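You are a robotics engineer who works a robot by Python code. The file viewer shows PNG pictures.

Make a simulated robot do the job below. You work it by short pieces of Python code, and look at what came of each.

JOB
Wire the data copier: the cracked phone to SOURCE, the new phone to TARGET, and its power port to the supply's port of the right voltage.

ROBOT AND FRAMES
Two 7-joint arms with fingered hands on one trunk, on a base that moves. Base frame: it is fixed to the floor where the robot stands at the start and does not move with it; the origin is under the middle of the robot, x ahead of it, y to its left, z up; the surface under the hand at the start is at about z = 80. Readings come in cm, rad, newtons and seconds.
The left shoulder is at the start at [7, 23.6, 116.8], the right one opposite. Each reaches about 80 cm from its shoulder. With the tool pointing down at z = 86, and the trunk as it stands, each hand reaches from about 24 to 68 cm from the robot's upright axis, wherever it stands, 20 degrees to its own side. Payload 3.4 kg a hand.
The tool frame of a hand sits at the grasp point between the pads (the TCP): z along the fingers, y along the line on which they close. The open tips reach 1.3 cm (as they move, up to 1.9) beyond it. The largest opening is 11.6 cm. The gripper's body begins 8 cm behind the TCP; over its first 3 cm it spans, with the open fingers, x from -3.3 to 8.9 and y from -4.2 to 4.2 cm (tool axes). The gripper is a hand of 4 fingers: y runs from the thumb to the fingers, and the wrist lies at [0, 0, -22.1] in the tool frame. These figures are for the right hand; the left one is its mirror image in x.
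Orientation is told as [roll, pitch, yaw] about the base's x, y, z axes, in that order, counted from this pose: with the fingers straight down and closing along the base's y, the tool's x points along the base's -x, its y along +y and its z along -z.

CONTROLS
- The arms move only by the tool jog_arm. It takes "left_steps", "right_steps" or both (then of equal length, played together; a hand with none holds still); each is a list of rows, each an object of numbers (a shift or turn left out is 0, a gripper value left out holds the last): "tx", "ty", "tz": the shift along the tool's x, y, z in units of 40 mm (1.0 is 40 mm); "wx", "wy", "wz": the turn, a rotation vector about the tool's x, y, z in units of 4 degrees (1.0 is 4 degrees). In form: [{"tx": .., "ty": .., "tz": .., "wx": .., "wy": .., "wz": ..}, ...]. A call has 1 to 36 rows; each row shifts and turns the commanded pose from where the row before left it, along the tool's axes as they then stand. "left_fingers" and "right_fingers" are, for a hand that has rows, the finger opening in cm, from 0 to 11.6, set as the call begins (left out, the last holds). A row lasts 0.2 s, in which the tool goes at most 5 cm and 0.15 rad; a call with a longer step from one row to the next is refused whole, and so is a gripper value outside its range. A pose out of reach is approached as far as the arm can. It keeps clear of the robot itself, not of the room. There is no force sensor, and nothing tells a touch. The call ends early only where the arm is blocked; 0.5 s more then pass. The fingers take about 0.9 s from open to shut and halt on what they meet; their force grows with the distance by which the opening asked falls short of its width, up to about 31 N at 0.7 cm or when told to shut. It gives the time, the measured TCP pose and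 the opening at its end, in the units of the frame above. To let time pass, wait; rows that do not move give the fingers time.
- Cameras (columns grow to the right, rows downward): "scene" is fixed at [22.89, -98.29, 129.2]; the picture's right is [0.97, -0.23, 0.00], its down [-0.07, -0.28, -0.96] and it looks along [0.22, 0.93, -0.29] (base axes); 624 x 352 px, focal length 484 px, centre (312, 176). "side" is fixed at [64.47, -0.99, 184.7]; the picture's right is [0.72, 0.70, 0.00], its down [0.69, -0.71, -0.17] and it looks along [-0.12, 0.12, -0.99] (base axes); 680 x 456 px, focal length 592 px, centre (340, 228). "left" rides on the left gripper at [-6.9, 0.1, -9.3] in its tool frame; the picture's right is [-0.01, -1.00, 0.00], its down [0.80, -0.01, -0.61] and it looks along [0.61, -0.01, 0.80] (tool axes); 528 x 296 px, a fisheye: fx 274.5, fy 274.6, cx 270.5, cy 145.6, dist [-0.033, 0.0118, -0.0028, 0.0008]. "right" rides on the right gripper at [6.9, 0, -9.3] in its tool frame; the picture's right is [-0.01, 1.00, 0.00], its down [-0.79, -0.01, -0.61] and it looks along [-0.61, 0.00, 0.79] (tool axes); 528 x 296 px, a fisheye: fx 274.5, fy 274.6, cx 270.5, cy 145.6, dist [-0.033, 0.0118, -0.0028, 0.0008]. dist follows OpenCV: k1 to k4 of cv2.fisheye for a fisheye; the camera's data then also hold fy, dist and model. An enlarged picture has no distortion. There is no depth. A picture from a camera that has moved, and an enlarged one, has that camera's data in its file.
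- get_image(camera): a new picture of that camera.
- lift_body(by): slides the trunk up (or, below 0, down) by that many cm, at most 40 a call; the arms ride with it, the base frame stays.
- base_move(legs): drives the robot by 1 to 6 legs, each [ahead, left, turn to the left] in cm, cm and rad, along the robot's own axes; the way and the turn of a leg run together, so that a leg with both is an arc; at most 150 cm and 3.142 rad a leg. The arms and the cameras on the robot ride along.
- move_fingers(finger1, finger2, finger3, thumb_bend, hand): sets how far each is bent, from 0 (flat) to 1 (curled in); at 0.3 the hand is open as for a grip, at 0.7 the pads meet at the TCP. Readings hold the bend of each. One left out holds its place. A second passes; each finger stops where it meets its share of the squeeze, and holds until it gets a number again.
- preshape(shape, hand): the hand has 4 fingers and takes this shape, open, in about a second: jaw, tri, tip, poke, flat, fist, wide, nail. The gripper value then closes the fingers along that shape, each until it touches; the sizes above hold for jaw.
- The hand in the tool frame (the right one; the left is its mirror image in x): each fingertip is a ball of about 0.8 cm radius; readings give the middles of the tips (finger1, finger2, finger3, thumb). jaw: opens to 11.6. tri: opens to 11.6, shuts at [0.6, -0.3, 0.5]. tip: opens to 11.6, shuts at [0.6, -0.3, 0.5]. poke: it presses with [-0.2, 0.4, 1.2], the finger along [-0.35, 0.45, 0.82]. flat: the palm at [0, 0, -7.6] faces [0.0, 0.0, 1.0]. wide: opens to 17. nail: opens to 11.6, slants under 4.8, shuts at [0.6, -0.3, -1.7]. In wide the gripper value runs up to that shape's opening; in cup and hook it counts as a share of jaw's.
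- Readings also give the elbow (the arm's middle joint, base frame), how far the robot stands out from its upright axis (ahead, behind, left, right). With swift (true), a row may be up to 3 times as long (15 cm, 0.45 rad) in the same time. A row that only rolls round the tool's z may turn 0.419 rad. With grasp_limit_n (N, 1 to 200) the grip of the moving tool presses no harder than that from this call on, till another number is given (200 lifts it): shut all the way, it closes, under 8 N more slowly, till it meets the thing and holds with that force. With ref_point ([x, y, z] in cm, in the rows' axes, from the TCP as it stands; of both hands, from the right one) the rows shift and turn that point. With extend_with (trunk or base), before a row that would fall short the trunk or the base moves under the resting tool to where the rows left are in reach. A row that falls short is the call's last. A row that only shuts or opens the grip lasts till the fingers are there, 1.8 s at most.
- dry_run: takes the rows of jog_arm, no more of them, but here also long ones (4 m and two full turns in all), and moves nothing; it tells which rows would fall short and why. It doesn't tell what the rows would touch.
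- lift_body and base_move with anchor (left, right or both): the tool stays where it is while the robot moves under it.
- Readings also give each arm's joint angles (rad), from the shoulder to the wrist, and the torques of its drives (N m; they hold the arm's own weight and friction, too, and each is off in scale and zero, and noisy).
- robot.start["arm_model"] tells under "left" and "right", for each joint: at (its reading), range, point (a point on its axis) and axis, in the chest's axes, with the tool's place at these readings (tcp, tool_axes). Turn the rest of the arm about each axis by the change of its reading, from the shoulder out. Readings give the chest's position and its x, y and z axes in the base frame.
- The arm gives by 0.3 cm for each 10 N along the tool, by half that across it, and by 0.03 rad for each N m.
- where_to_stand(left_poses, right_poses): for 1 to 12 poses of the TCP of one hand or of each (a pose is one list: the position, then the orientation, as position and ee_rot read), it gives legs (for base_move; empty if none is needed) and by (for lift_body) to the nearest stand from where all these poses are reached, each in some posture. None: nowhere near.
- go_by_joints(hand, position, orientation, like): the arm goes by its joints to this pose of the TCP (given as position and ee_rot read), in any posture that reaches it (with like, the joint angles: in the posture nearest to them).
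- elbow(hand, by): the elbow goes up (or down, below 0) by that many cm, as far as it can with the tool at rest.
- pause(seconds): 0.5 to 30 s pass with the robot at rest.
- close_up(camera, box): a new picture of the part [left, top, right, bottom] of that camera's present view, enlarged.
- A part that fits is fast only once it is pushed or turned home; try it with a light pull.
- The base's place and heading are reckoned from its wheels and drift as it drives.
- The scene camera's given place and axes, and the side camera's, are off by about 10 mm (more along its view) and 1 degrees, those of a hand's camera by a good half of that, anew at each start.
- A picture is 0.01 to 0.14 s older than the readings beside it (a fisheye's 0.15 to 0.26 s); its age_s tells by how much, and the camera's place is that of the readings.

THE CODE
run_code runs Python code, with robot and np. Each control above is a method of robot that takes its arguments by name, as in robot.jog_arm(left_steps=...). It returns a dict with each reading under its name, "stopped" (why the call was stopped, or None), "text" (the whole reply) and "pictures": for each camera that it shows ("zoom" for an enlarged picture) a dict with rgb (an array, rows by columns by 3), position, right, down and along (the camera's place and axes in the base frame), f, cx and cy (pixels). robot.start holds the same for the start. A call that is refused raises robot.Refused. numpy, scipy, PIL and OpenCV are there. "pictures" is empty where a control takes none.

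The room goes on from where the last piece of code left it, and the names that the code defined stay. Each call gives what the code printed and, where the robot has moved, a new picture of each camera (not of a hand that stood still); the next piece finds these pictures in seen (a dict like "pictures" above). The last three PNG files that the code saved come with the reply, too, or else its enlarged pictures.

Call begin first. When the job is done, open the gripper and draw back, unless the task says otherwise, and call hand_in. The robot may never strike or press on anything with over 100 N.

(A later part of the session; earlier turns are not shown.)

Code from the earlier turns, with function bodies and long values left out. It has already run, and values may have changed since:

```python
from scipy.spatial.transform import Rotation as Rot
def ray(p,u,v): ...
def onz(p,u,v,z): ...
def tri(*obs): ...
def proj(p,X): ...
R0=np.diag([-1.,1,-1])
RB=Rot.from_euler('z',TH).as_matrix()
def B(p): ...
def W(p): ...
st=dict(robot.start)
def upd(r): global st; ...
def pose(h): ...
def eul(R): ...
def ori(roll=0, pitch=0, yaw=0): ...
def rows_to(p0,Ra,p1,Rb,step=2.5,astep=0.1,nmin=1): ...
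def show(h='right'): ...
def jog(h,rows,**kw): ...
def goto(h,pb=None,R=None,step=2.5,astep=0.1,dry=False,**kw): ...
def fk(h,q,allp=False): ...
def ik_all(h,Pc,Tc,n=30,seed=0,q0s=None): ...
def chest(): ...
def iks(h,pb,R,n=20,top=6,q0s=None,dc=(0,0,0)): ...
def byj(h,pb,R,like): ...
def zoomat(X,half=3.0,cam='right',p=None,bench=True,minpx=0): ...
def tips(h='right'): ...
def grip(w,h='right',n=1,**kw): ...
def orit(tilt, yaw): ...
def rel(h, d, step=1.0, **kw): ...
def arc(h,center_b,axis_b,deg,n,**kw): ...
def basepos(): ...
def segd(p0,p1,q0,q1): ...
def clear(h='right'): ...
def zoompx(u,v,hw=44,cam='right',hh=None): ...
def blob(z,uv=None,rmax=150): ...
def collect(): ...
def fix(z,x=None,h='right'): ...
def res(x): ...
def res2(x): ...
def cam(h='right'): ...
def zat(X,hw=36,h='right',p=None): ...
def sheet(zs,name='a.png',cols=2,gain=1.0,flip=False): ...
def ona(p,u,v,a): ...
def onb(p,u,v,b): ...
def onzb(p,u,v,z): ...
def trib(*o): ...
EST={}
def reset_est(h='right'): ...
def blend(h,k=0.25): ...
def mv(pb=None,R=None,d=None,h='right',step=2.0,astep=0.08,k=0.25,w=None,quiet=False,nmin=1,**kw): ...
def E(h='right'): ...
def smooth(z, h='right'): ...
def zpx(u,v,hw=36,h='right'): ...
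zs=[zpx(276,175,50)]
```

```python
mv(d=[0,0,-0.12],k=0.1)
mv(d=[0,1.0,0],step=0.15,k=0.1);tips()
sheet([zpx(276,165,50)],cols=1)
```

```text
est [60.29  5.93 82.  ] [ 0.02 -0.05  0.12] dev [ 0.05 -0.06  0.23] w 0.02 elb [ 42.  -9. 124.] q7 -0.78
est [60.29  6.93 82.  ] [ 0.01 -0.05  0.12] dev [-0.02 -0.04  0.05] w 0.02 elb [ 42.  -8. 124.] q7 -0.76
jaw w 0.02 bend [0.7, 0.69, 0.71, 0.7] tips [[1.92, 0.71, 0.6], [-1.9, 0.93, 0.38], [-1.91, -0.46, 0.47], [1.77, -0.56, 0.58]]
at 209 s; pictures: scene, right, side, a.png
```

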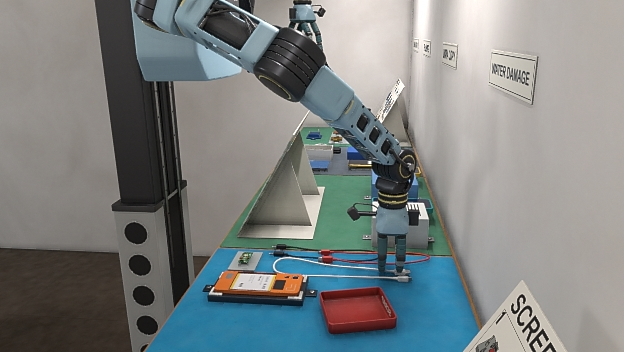

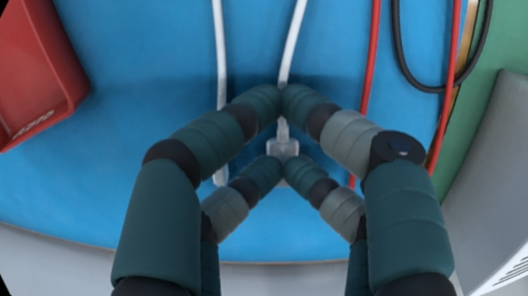

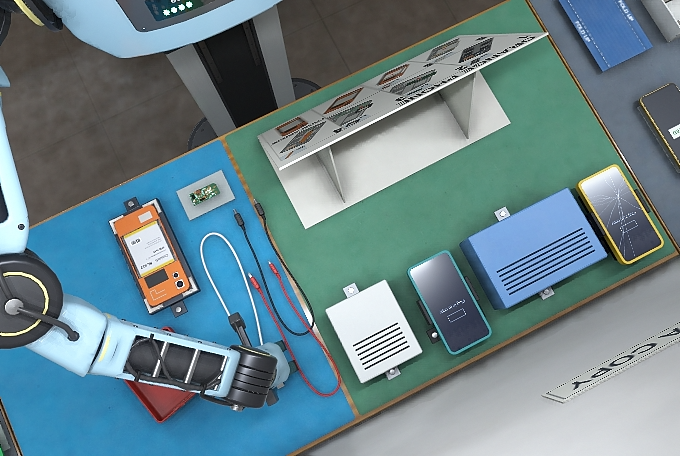

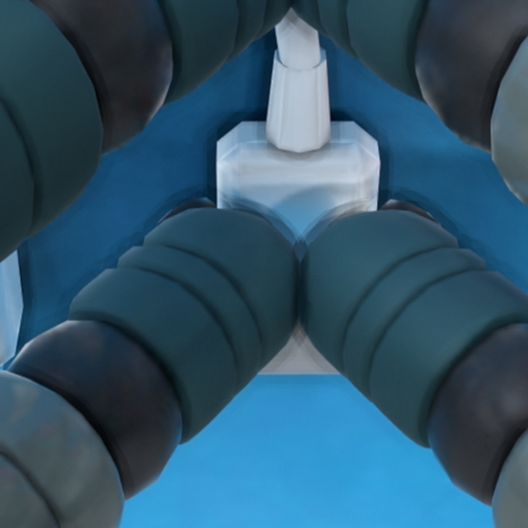

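```python
zs=[]
mv(d=[0,0,-0.25],k=0)
mv(d=[0,0,-0.15],k=0,w=0.7,grasp_limit_n=8);upd(robot.pause(seconds=0.5));tips();zs.append(zpx(276,165,50))
mv(d=[0,0,-0.2],k=0,w=1.15);upd(robot.pause(seconds=0.5));tips();zs.append(zpx(276,165,50))
sheet(zs)
```

```text
est [60.29  6.93 81.75] [ 0.01 -0.05  0.12] dev [-0.03 -0.01  0.27] w 0.02 elb [ 42.  -8. 124.] q7 -0.76
est [60.29  6.93 81.6 ] [ 0.01 -0.05  0.12] dev [-0.01  0.21  0.36] w 0.62 elb [ 42.  -8. 124.] q7 -0.76
jaw w 0.74 bend [0.68, 0.69, 0.67, 0.67] tips [[1.9, 1.04, 0.5], [-1.9, 0.91, 0.33], [-1.86, -1.3, 0.51], [1.81, -1.25, 0.52]]
est [60.29  6.93 81.4 ] [ 0.01 -0.05  0.12] dev [0.16 0.03 0.16] w 1.14 elb [ 42.  -8. 124.] q7 -0.78
jaw w 1.07 bend [0.66, 0.62, 0.66, 0.66] tips [[1.91, 1.41, 0.5], [-1.94, 1.88, 0.6], [-1.89, -1.42, 0.41], [1.81, -1.42, 0.53]]
at 215 s; pictures: scene, right, side, a.png
```

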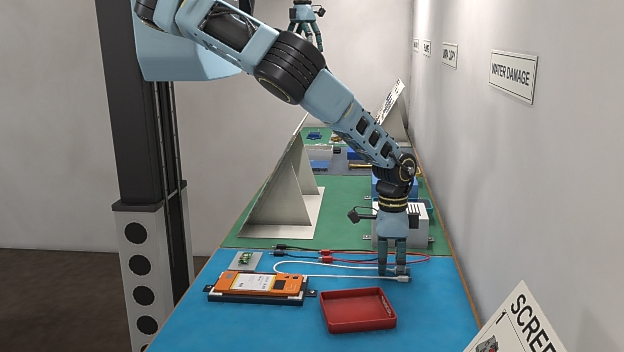

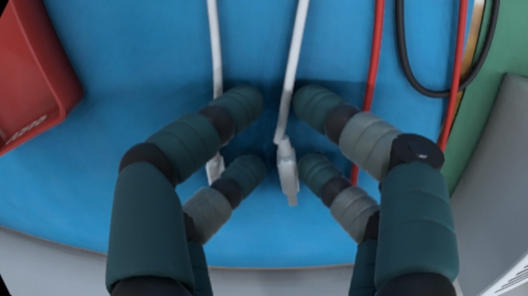

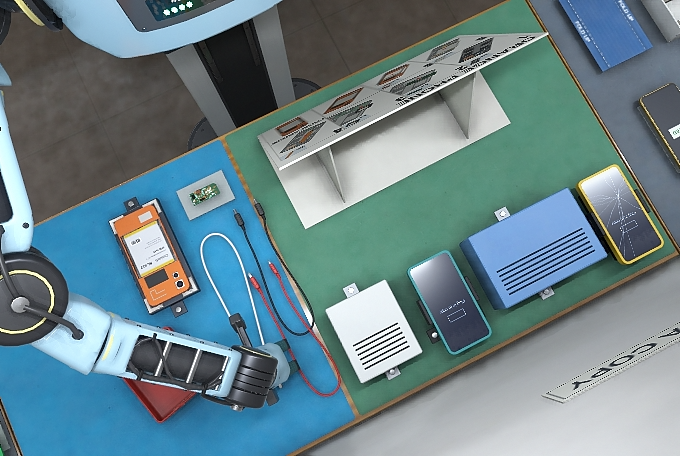

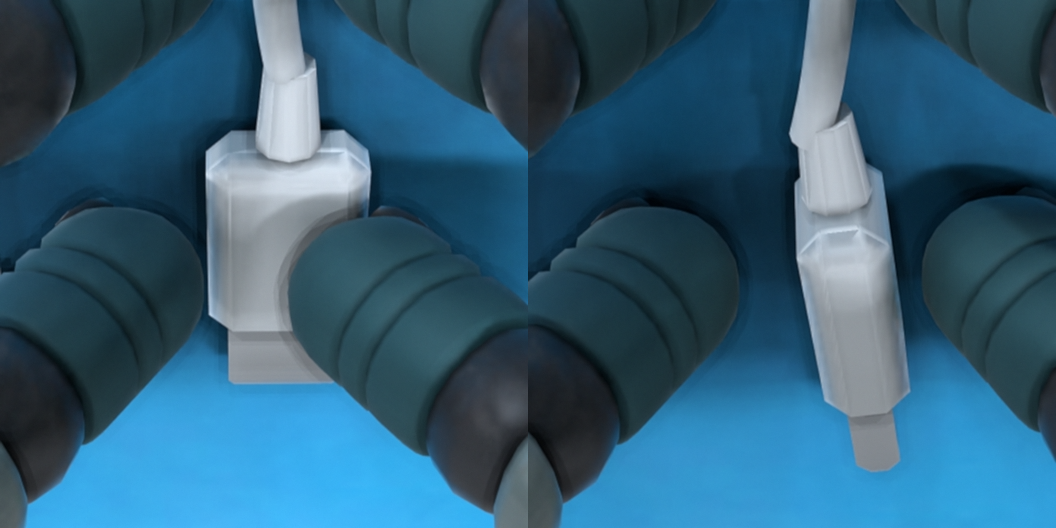

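```python
mv(d=[0,0,0.7],w=2.2);mv(d=[0,0,2.0])
def fing(h='right',**kw):
    if 'thumb' in kw: kw['thumb_bend']=kw.pop('thumb')
    r=upd(robot.move_fingers(hand=h,**kw));tips(h);return r
grip(0,grasp_limit_n=5)
fing(finger1=0.62,thumb=0.62)
fing(finger1=0.8,thumb=0.8)
fing(finger2=0.6,finger3=0.6)
fing(finger2=0.65,finger3=0.65)
grip(2.0);upd(robot.pause(seconds=1));tips()
z=zpx(276,140,50);sheet([z],cols=1)
```

```text
est [60.26  6.92 82.11] [ 0.04 -0.04  0.13] dev [-0.11 -0.05  0.03] w 2.13 elb [ 42.  -8. 124.] q7 -0.76
est [60.24  6.93 84.09] [ 0.06 -0.03  0.13] dev [-0.08  0.05 -0.08] w 2.14 elb [ 43.  -9. 126.] q7 -0.72
jaw w 0.03 bend [0.71, 0.71, 0.71, 0.7] tips [[1.86, 0.55, 0.5], [-1.91, 0.68, 0.45], [-1.92, -0.53, 0.47], [1.83, -0.57, 0.52]]
fingers w 1.03 bend [0.67, 0.71, 0.71, 0.67] tips [[1.94, 1.22, 0.51], [-1.9, 0.75, 0.53], [-1.92, -0.53, 0.47], [1.77, -1.31, 0.51]]
fingers w 0.0 bend [0.69, 0.71, 0.71, 0.77] tips [[1.89, 1.03, 0.55], [-1.9, 0.75, 0.53], [-1.92, -0.53, 0.47], [1.94, -0.21, 0.09]]
fingers w 0.0 bend [0.67, 0.67, 0.68, 0.77] tips [[1.91, 1.2, 0.59], [-1.79, 1.2, 0.48], [-1.97, -0.96, 0.48], [1.9, 0.1, 0.01]]
fingers w 0.0 bend [0.66, 0.65, 0.66, 0.78] tips [[1.91, 1.2, 0.59], [-1.95, 1.53, 0.57], [-1.96, -1.4, 0.45], [1.89, 0.09, -0.14]]
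jaw w 2.04 bend [0.63, 0.63, 0.63, 0.63] tips [[1.81, 1.8, 0.47], [-1.85, 1.73, 0.39], [-1.92, -1.89, 0.54], [1.81, -1.66, 0.41]]
jaw w 2.07 bend [0.63, 0.63, 0.63, 0.63] tips [[1.81, 1.8, 0.47], [-1.85, 1.79, 0.5], [-1.92, -1.89, 0.54], [1.93, -1.82, 0.41]]
at 225 s; pictures: scene, right, side, a.png
```

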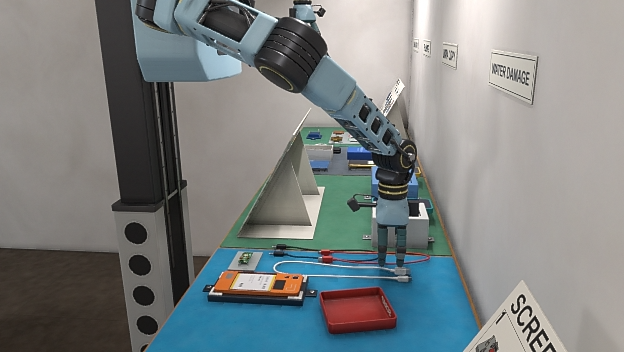

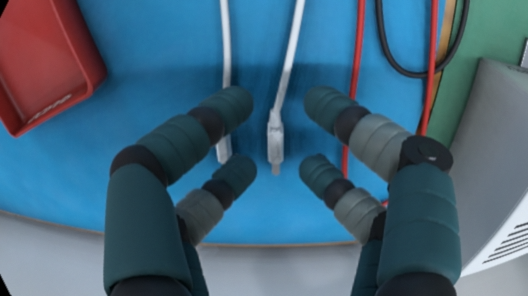

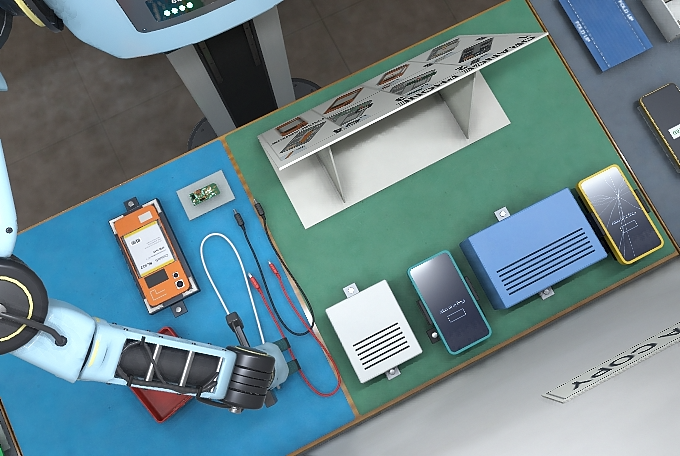

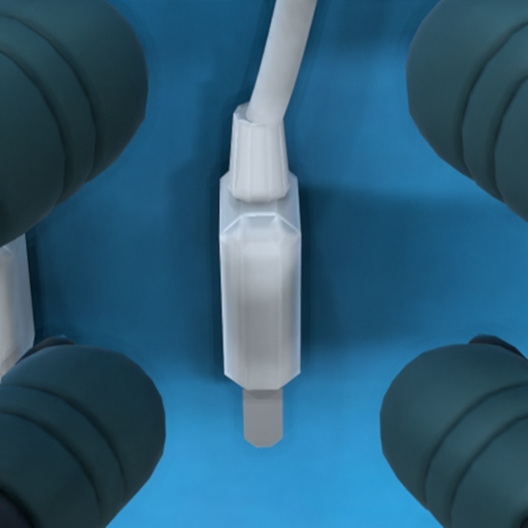

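```python
r_=onzb(z,260,245,81.47);f_=onzb(z,262,386,81.47);print(r_,f_,np.degrees(np.arctan2(*(f_-r_)[1::-1])))
grip(2.0,grasp_limit_n=20)
fing(finger2=0.70,finger3=0.70)
fing(finger1=0.72,thumb=0.72)
upd(robot.pause(seconds=1));tips()
fing(finger2=0.62,finger3=0.62)
fing(finger1=0.75,thumb=0.75)
upd(robot.pause(seconds=1));tips()
fing(finger2=0.68,finger3=0.68)
grip(2.0);upd(robot.pause(seconds=1));tips()
```

```text
[61.39  6.72 81.47] [63.36  6.75 81.47] 1.0591346880771544
jaw w 2.07 bend [0.63, 0.63, 0.63, 0.63] tips [[1.81, 1.8, 0.47], [-1.85, 1.79, 0.5], [-1.92, -1.89, 0.54], [1.93, -1.82, 0.41]]
fingers w 2.1 bend [0.63, 0.7, 0.7, 0.63] tips [[1.81, 1.8, 0.47], [-1.93, 0.94, 0.4], [-1.88, -0.81, 0.43], [1.93, -1.82, 0.41]]
fingers w 0.0 bend [0.71, 0.7, 0.7, 0.72] tips [[1.94, 0.61, 0.32], [-1.94, 0.77, 0.5], [-1.88, -0.81, 0.43], [1.85, -0.62, 0.36]]
fingers w 0.0 bend [0.71, 0.7, 0.7, 0.72] tips [[1.94, 0.61, 0.32], [-1.94, 0.77, 0.5], [-1.88, -0.81, 0.43], [1.75, -0.67, 0.39]]
fingers w 0.0 bend [0.71, 0.62, 0.63, 0.72] tips [[1.94, 0.61, 0.32], [-1.93, 1.87, 0.42], [-1.9, -1.91, 0.33], [1.75, -0.67, 0.39]]
fingers w 0.0 bend [0.71, 0.62, 0.62, 0.72] tips [[1.94, 0.61, 0.32], [-1.89, 2.0, 0.54], [-1.9, -1.91, 0.33], [1.77, -0.6, 0.3]]
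fingers w 0.0 bend [0.71, 0.62, 0.62, 0.72] tips [[1.94, 0.61, 0.32], [-1.89, 2.0, 0.54], [-1.9, -1.91, 0.33], [1.77, -0.6, 0.3]]
fingers w 0.0 bend [0.71, 0.68, 0.68, 0.72] tips [[1.94, 0.61, 0.32], [-1.9, 1.04, 0.45], [-1.91, -1.14, 0.38], [1.77, -0.6, 0.3]]
jaw w 1.98 bend [0.64, 0.63, 0.63, 0.63] tips [[1.91, 1.7, 0.52], [-1.96, 1.87, 0.5], [-1.93, -1.82, 0.49], [1.87, -1.67, 0.42]]
jaw w 1.96 bend [0.64, 0.63, 0.63, 0.63] tips [[1.91, 1.7, 0.52], [-1.96, 1.87, 0.5], [-1.93, -1.82, 0.49], [1.93, -1.69, 0.43]]
at 233 s; pictures: scene, side
```

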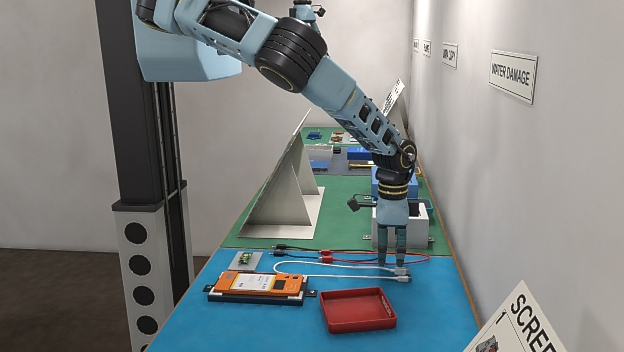

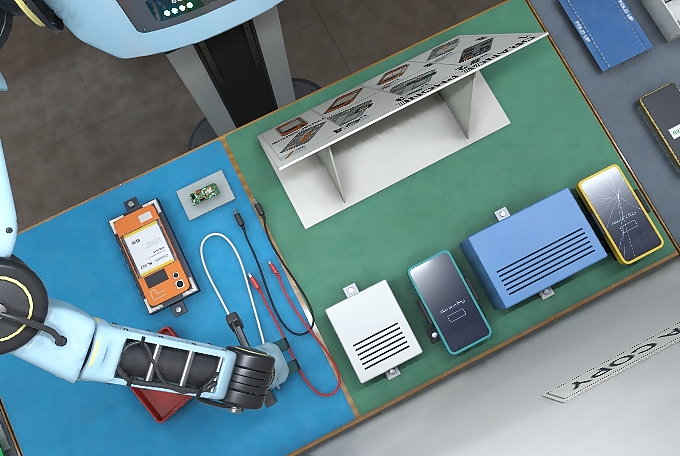

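```python
mv([f_[0]+0.25-1.5-1.9,7.03,84],ori())
mv([f_[0]+0.25-1.5-1.9,7.03,82.1],step=0.5)
mv(d=[0,2.05,-0.05],step=0.15,k=0.1);zs=[zpx(276,150,60)]
fing(finger2=0.70,finger3=0.70);zs.append(zpx(276,150,60))
mv(d=[0,-1.2,-0.1],step=0.15,k=0);zs.append(zpx(276,150,60))
sheet(zs,cols=3)
```

```text
est [60.2   7.02 84.  ] [0.03 0.   0.03] dev [-0.01 -0.05  0.02] w 1.96 elb [ 43.  -9. 126.] q7 -0.72
est [60.21  7.04 82.12] [0.05 0.   0.05] dev [0.04 0.03 0.07] w 1.96 elb [ 42.  -8. 125.] q7 -0.75
est [60.22  9.09 82.08] [ 0.05 -0.02  0.05] dev [0.08 0.   0.12] w 1.98 elb [ 43.  -7. 124.] q7 -0.72
fingers w 1.98 bend [0.64, 0.7, 0.65, 0.63] tips [[1.91, 1.7, 0.52], [-1.93, 0.76, 0.55], [-1.91, -1.4, 0.71], [1.93, -1.69, 0.43]]
est [60.22  7.89 81.98] [ 0.05 -0.02  0.05] dev [0.11 0.1  0.06] w 1.98 elb [ 42.  -7. 124.] q7 -0.74
at 242 s; pictures: scene, right, side, a.png
```

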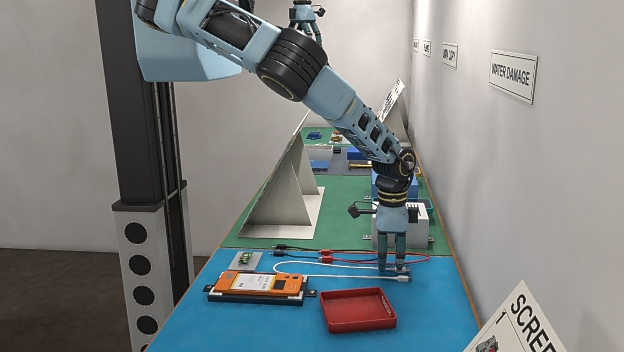

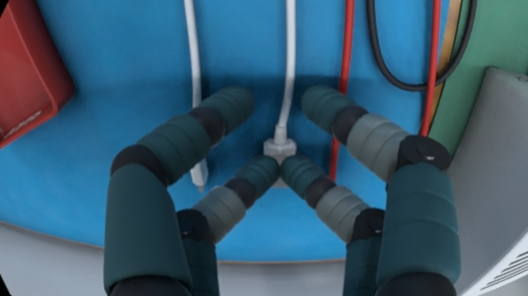

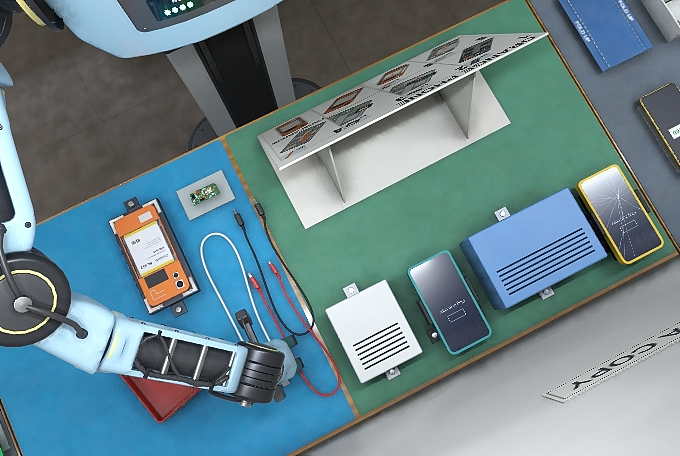

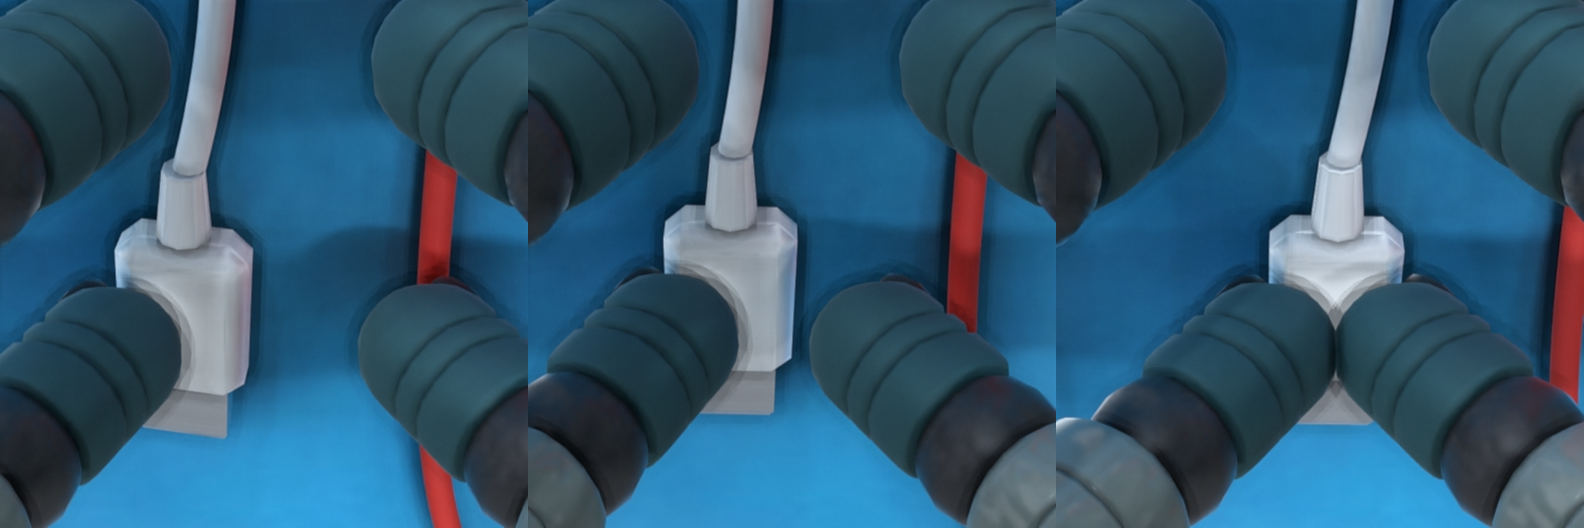

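```python
def pivot(tp,Rn,h='right',d=(0,0,0),n=6,**kw):
    # keep the tool point tp in place (plus shift d) while turning to Rn
    p0,Ra=EST[h];c=p0+Ra@np.array(tp,float);rv=Rot.from_matrix(Rn@Ra.T).as_rotvec();rows=[];p,R=p0,Ra
    for i in range(1,n+1):
        R1=Rot.from_rotvec(rv*i/n).as_matrix()@Ra;p1=c+W(d)*i/n-R1@np.array(tp,float)
        rows+=rows_to(p,R,p1,R1,99,9);p,R=p1,R1
    r=jog(h,rows,**kw);EST[h]=(p,R)
    print('est',B(p),Rot.from_matrix(RB.T@R@R0.T).as_euler('xyz',degrees=True),'dev',B(pose(h)[0]-p))
    return r
FT=[-1.9,0,0.5];RT=[1.9,0,0.5]
pivot(FT,ori(0,-11,0));tips();zs=[zpx(276,150,60)]
fing(finger1=0.74,thumb=0.74);upd(robot.pause(seconds=1));tips();zs.append(zpx(276,150,60))
sheet(zs)
```

```text
est [60.16  7.89 81.61] [ -0. -11.   0.] dev [-0.04  0.1   0.14]
fingers w 1.95 bend [0.64, 0.7, 0.7, 0.63] tips [[1.93, 1.69, 0.38], [-1.91, 0.81, 0.49], [-1.92, -0.7, 0.5], [1.93, -1.69, 0.43]]
fingers w 0.0 bend [0.7, 0.7, 0.7, 0.73] tips [[1.89, 0.91, 0.2], [-1.93, 0.93, 0.41], [-1.92, -0.7, 0.5], [1.79, -0.37, 0.19]]
fingers w 0.0 bend [0.7, 0.7, 0.7, 0.73] tips [[1.89, 0.91, 0.2], [-1.91, 0.82, 0.37], [-1.92, -0.7, 0.5], [1.79, -0.37, 0.19]]
at 246 s; pictures: scene, right, side, a.png
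```

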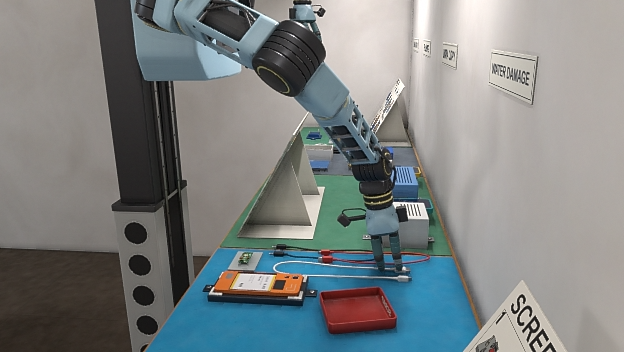

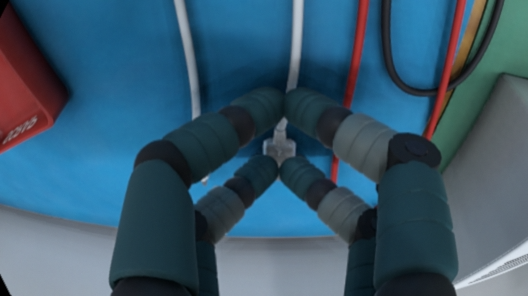

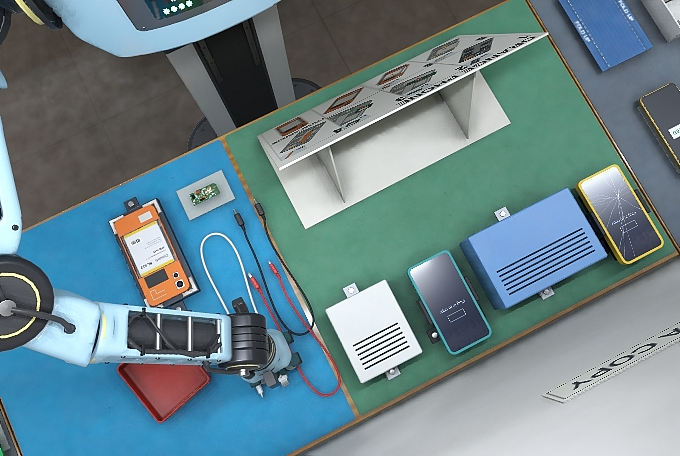

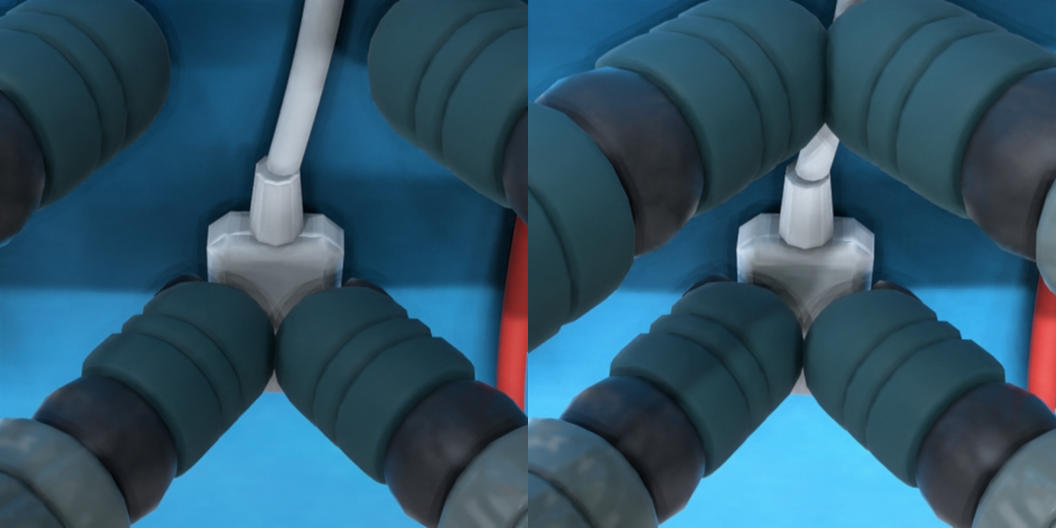

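```python
pivot([1.9,0,0.25],ori(0,-15,0),d=[0,0,-0.1]);tips();zs=[zpx(276,150,60)]
fing(finger2=0.62,finger3=0.62);zs.append(zpx(276,150,60))
sheet(zs)
```

```text
est [60.12  7.89 81.63] [ -0. -15.   0.] dev [-0.05  0.07  0.11]
fingers w 0.0 bend [0.7, 0.69, 0.71, 0.74] tips [[1.89, 0.91, 0.2], [-1.84, 0.95, 0.46], [-1.83, -0.62, 0.49], [1.89, -0.24, 0.18]]
fingers w 0.0 bend [0.7, 0.62, 0.63, 0.74] tips [[1.89, 0.91, 0.2], [-1.91, 2.01, 0.45], [-1.86, -1.91, 0.35], [1.89, -0.36, 0.23]]
at 249 s; pictures: scene, right, side, a.png
```

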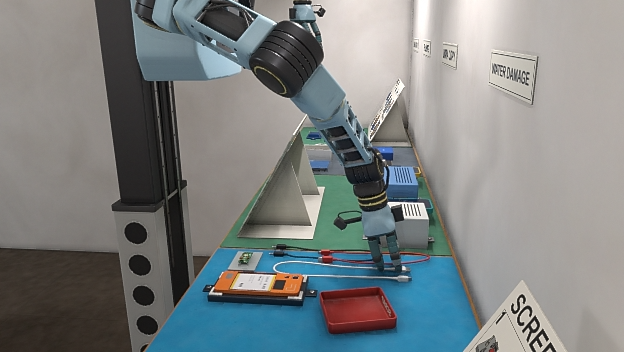

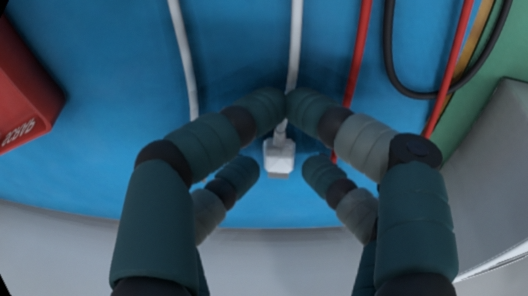

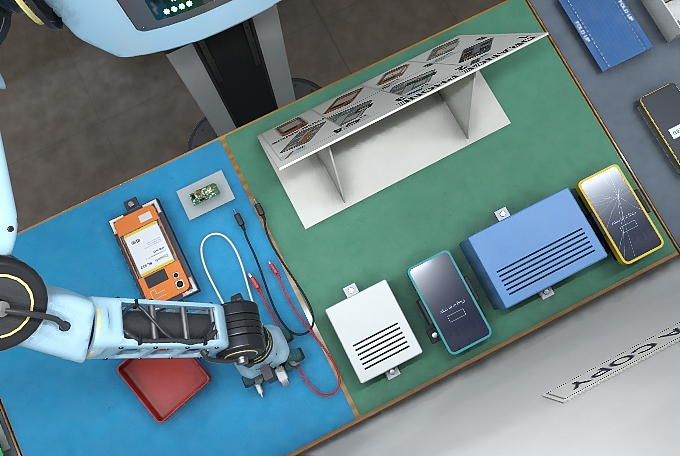

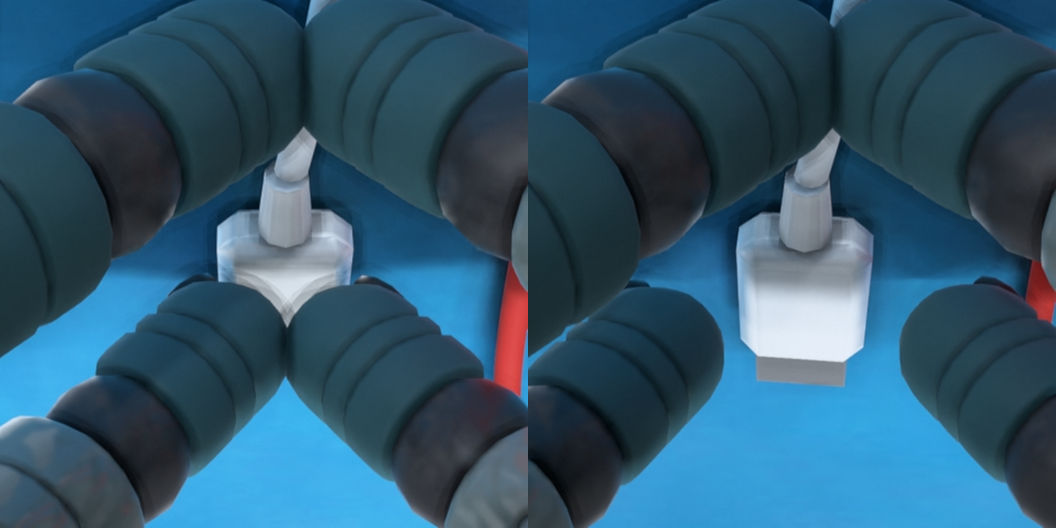

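```python
pivot([1.9,0,0.25],ori(0,0,0),n=10,d=[0,0,0.0]);tips();zs=[zpx(276,150,60)]
sheet(zs,cols=1)
```

```text
est [60.24  7.89 81.15] [-0.  0.  0.] dev [0.12 0.01 0.24]
fingers w 0.0 bend [0.7, 0.62, 0.62, 0.73] tips [[1.87, 0.98, 0.23], [-1.91, 2.01, 0.45], [-1.93, -2.05, 0.58], [1.79, -0.42, 0.26]]
at 251 s; pictures: scene, right, side, a.png
```

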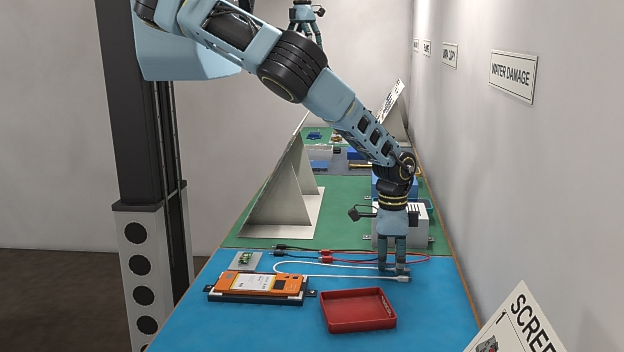

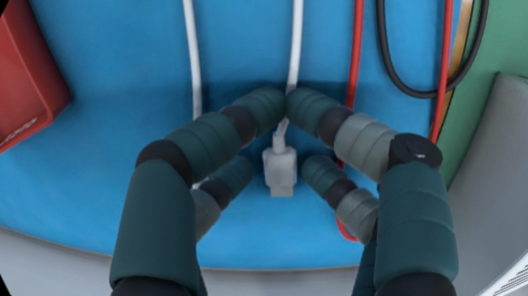

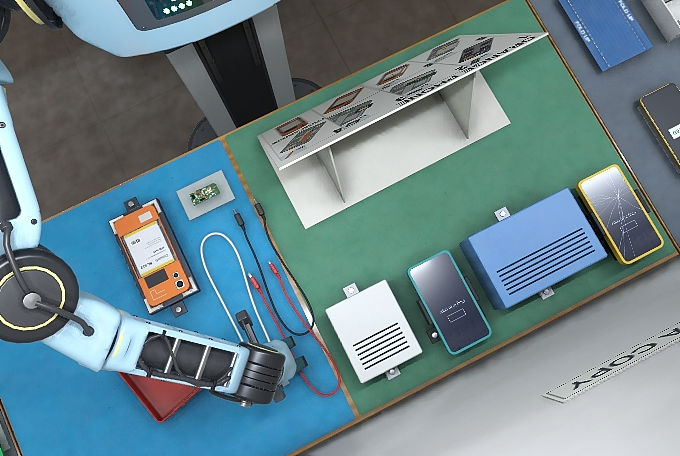

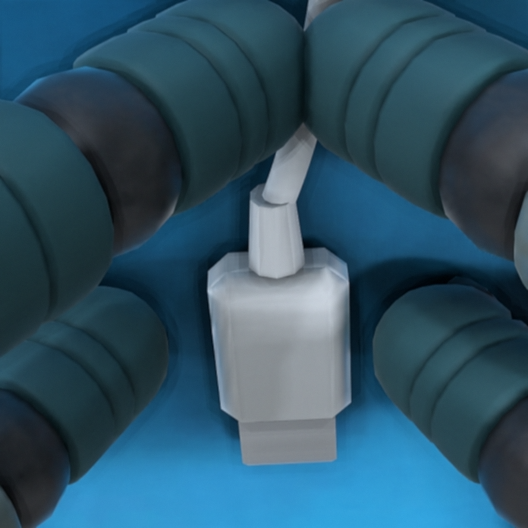

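```python
mv(d=[0,0,0.08],k=0,grasp_limit_n=30)
fing(finger2=0.69,finger3=0.69);upd(robot.pause(seconds=0.5));tips();zs=[zpx(276,150,60)]
fing(finger1=0.6,thumb=0.6);zs.append(zpx(276,150,60))
mv(d=[0,0,3],step=0.5);tips();zs.append(zpx(276,150,60))
sheet(zs,cols=3)
zs=robot.close_up(camera='scene',box=[370,240,430,280])
```

```text
est [60.24  7.89 81.23] [-0.  0.  0.] dev [-0.02  0.05  0.08] w 0.0 elb [ 42.  -7. 123.] q7 -0.77
fingers w 0.0 bend [0.7, 0.7, 0.62, 0.73] tips [[1.87, 0.98, 0.23], [-1.91, 0.91, 0.43], [-1.84, -1.9, 0.77], [1.79, -0.42, 0.26]]
fingers w 0.0 bend [0.7, 0.69, 0.62, 0.73] tips [[1.87, 0.98, 0.23], [-1.81, 0.93, 0.44], [-1.85, -1.84, 0.8], [1.79, -0.42, 0.26]]
fingers w 3.01 bend [0.6, 0.69, 0.62, 0.6] tips [[1.88, 2.27, 0.45], [-1.88, 0.95, 0.53], [-1.93, -1.89, 0.8], [1.79, -2.14, 0.53]]
est [60.24  7.88 84.29] [-0.03  0.03  0.03] dev [-0.01 -0.02  0.22] w 3.01 elb [ 43.  -8. 126.] q7 -0.70
fingers w 3.01 bend [0.6, 0.69, 0.63, 0.6] tips [[1.88, 2.27, 0.45], [-1.9, 1.05, 0.43], [-1.91, -1.71, 0.86], [1.79, -2.14, 0.53]]
at 258 s; pictures: scene, right, side, a.png
```

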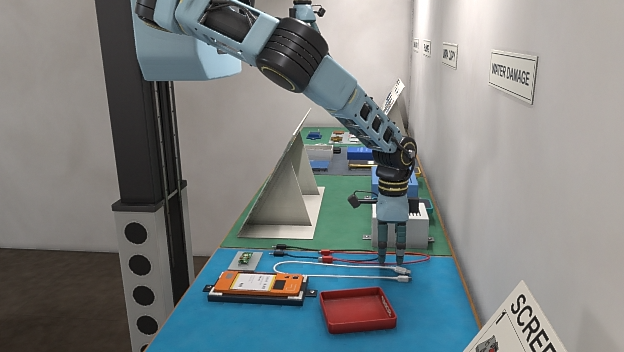

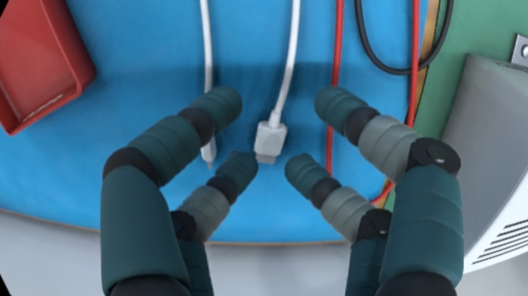

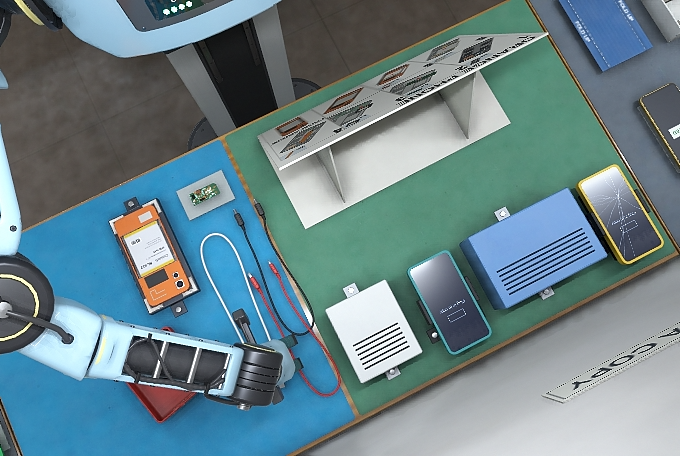

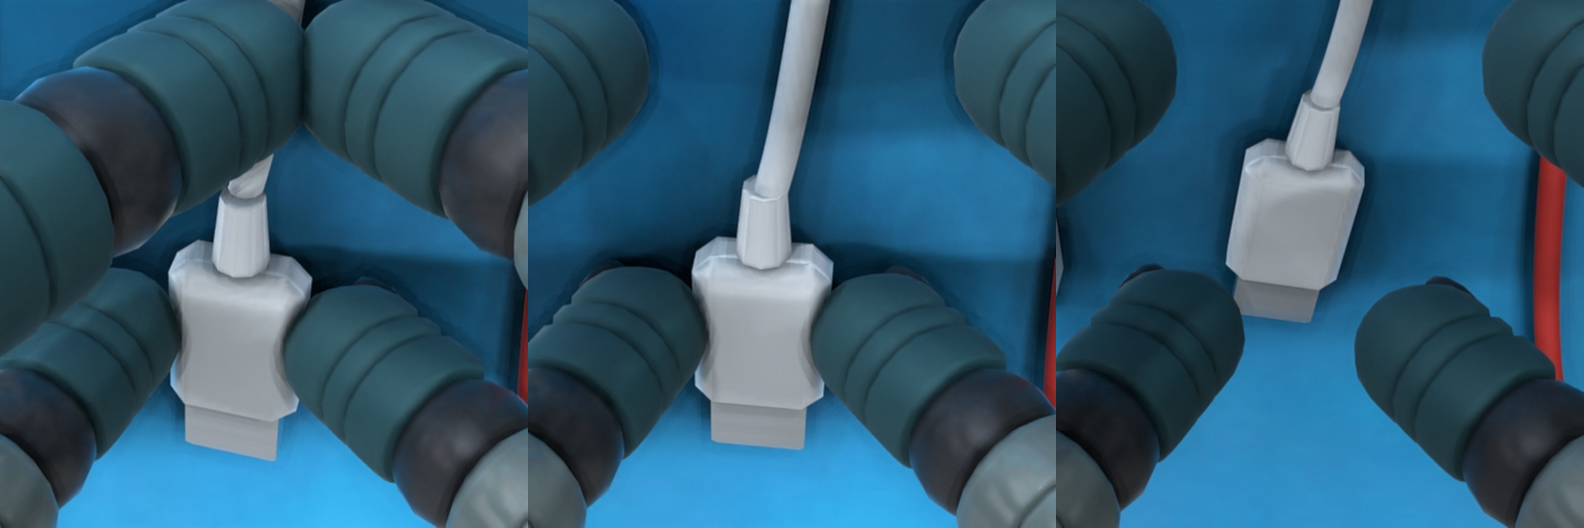

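```python
upd(robot.preshape(shape='jaw',hand='right')) if False else None
grip(2.6,grasp_limit_n=20);upd(robot.pause(seconds=2));tips()
z=zpx(272,140,40);sheet([z],cols=1)
```

```text
jaw w 2.62 bend [0.61, 0.61, 0.61, 0.61] tips [[1.86, 2.13, 0.37], [-1.85, 1.99, 0.43], [-1.89, -2.1, 0.51], [1.78, -2.04, 0.47]]
jaw w 2.66 bend [0.61, 0.61, 0.61, 0.61] tips [[1.86, 2.13, 0.37], [-1.85, 1.99, 0.43], [-1.89, -2.1, 0.51], [1.78, -2.04, 0.47]]
at 261 s; pictures: scene, right, side, a.png
```

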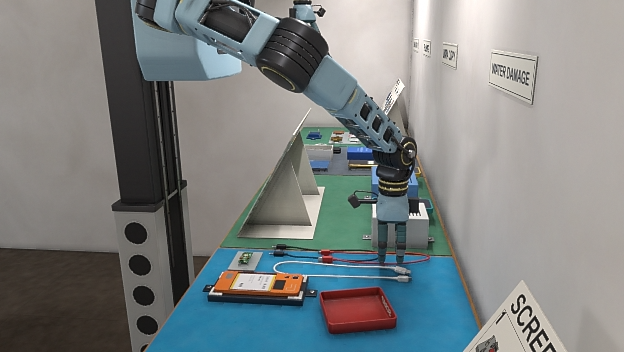

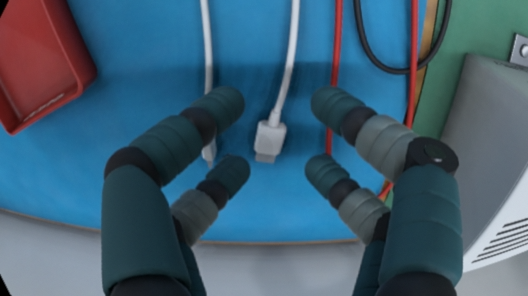

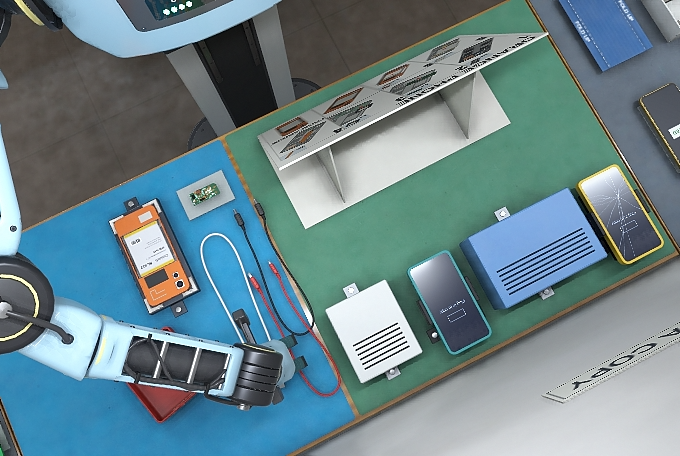

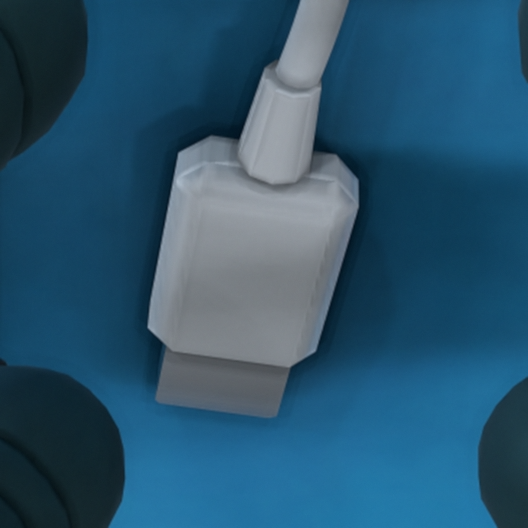

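```python
def axis_from(z,r,f,zz):
    r_=onzb(z,*r,zz);f_=onzb(z,*f,zz);yaw=np.degrees(np.arctan2(*(f_-r_)[1::-1]));print('rear',r_,'front',f_,'yaw',round(yaw,1),'len',np.linalg.norm(f_-r_).round(2));return r_,f_,yaw
r_,f_,yw=axis_from(z,(265,198),(229,358),80.8)
print(onzb(z,157,402,80.45),onzb(z,278,417,80.45))
def tcp_for(pt,yaw,zz):
    return np.array([pt[0]-1.9*np.cos(np.radians(yaw)),pt[1]-1.9*np.sin(np.radians(yaw)),zz])
u=(f_-r_)/np.linalg.norm(f_-r_)
g=f_-u*1.15
mv(tcp_for(g,yw,83),ori(0,0,yw))
mv(tcp_for(g,yw,81.6),step=0.4);zs=[zpx(276,150,60)]
for i in range(3): mv(d=[0,0,-0.1],k=0);print(st['right_joint torques'])
zs.append(zpx(276,150,60));sheet(zs)
```

```text
rear [61.61  7.69 80.8 ] front [63.42  7.35 80.8 ] yaw -10.6 len 1.84
[64.27  6.63 80.45] [64.47  7.81 80.45]
est [60.45  7.88 83.  ] [ -0.03  -0.01 -10.64] dev [ 0.11 -0.15  0.01] w 2.66 elb [ 43.  -8. 125.] q7 -0.54
est [60.43  7.92 81.57] [ -0.06   0.02 -10.63] dev [-0.    0.02 -0.13] w 2.66 elb [ 42.  -7. 124.] q7 -0.56
est [60.43  7.92 81.47] [ -0.06   0.02 -10.63] dev [ 0.01  0.01 -0.01] w 2.66 elb [ 42.  -7. 124.] q7 -0.56
[12.37, 0.11, 4.57, 0.2, -0.04, 0.02, 0.02]
est [60.43  7.92 81.37] [ -0.06   0.02 -10.63] dev [ 0.06 -0.    0.07] w 2.66 elb [ 43.  -7. 124.] q7 -0.56
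[11.65, -0.14, 4.62, -0.19, -0.03, 0.04, 0.02]
est [60.43  7.92 81.27] [ -0.06   0.02 -10.63] dev [ 0.06 -0.    0.15] w 2.67 elb [ 42.  -7. 123.] q7 -0.57
[10.96, 0.21, 4.13, -0.31, -0.03, 0.12, -0.03]
at 264 s; pictures: scene, right, side, a.png
```

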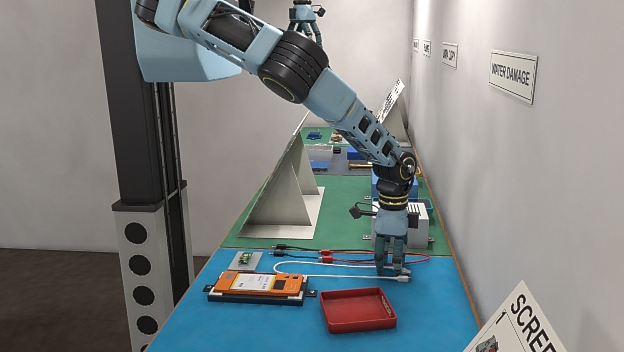

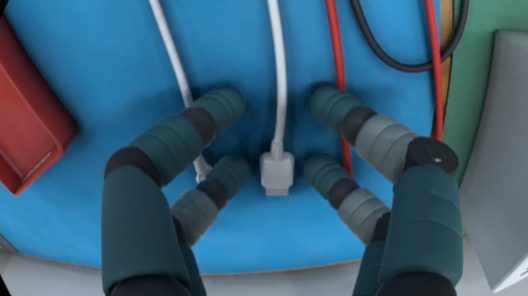

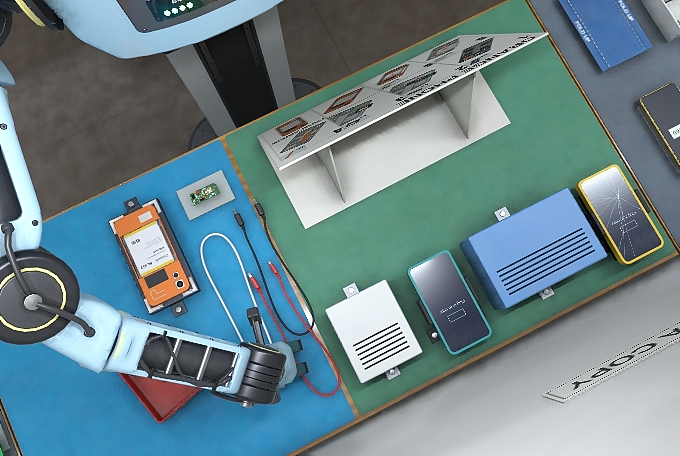

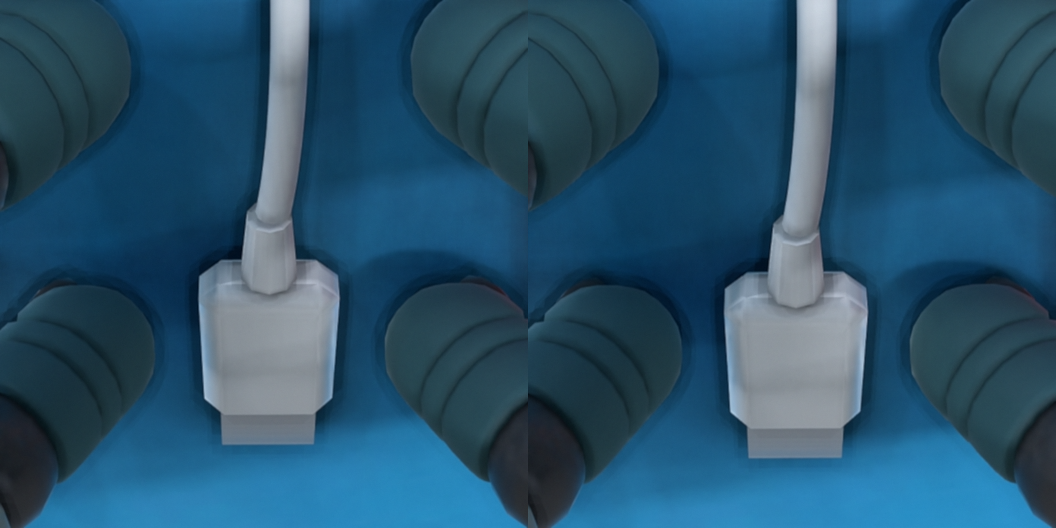

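```python
mv(d=[-0.15,0.03,0.1],k=0)
grip(0,grasp_limit_n=15);upd(robot.pause(seconds=0.5));tips();zs=[zpx(276,150,60)]
mv(d=[0,0,3],step=0.5);tips();zs.append(zpx(276,150,60))
zs.append(robot.close_up(camera='scene',box=[370,238,430,278])['pictures']['zoom'])
sheet(zs,cols=3)
```

```text
est [60.28  7.95 81.37] [ -0.06   0.02 -10.63] dev [0.17 0.01 0.05] w 2.67 elb [ 43.  -7. 124.] q7 -0.56
jaw w 0.62 bend [0.67, 0.64, 0.66, 0.69] tips [[1.87, 1.33, 0.41], [-1.86, 1.55, 0.62], [-2.0, -1.36, 0.46], [1.88, -0.94, 0.58]]
jaw w 0.0 bend [0.68, 0.65, 0.66, 0.7] tips [[1.83, 1.02, 0.55], [-1.9, 1.57, 0.46], [-1.88, -1.39, 0.53], [1.79, -0.46, 0.62]]
est [60.26  7.97 84.36] [ -0.11  -0.02 -10.65] dev [-0.08  0.09 -0.05] w 0.0 elb [ 43.  -8. 126.] q7 -0.50
jaw w 0.0 bend [0.7, 0.66, 0.67, 0.7] tips [[1.85, 0.86, 0.52], [-2.0, 1.38, 0.47], [-1.89, -1.22, 0.34], [1.9, -0.41, 0.52]]
at 268 s; pictures: scene, right, side, a.png
```

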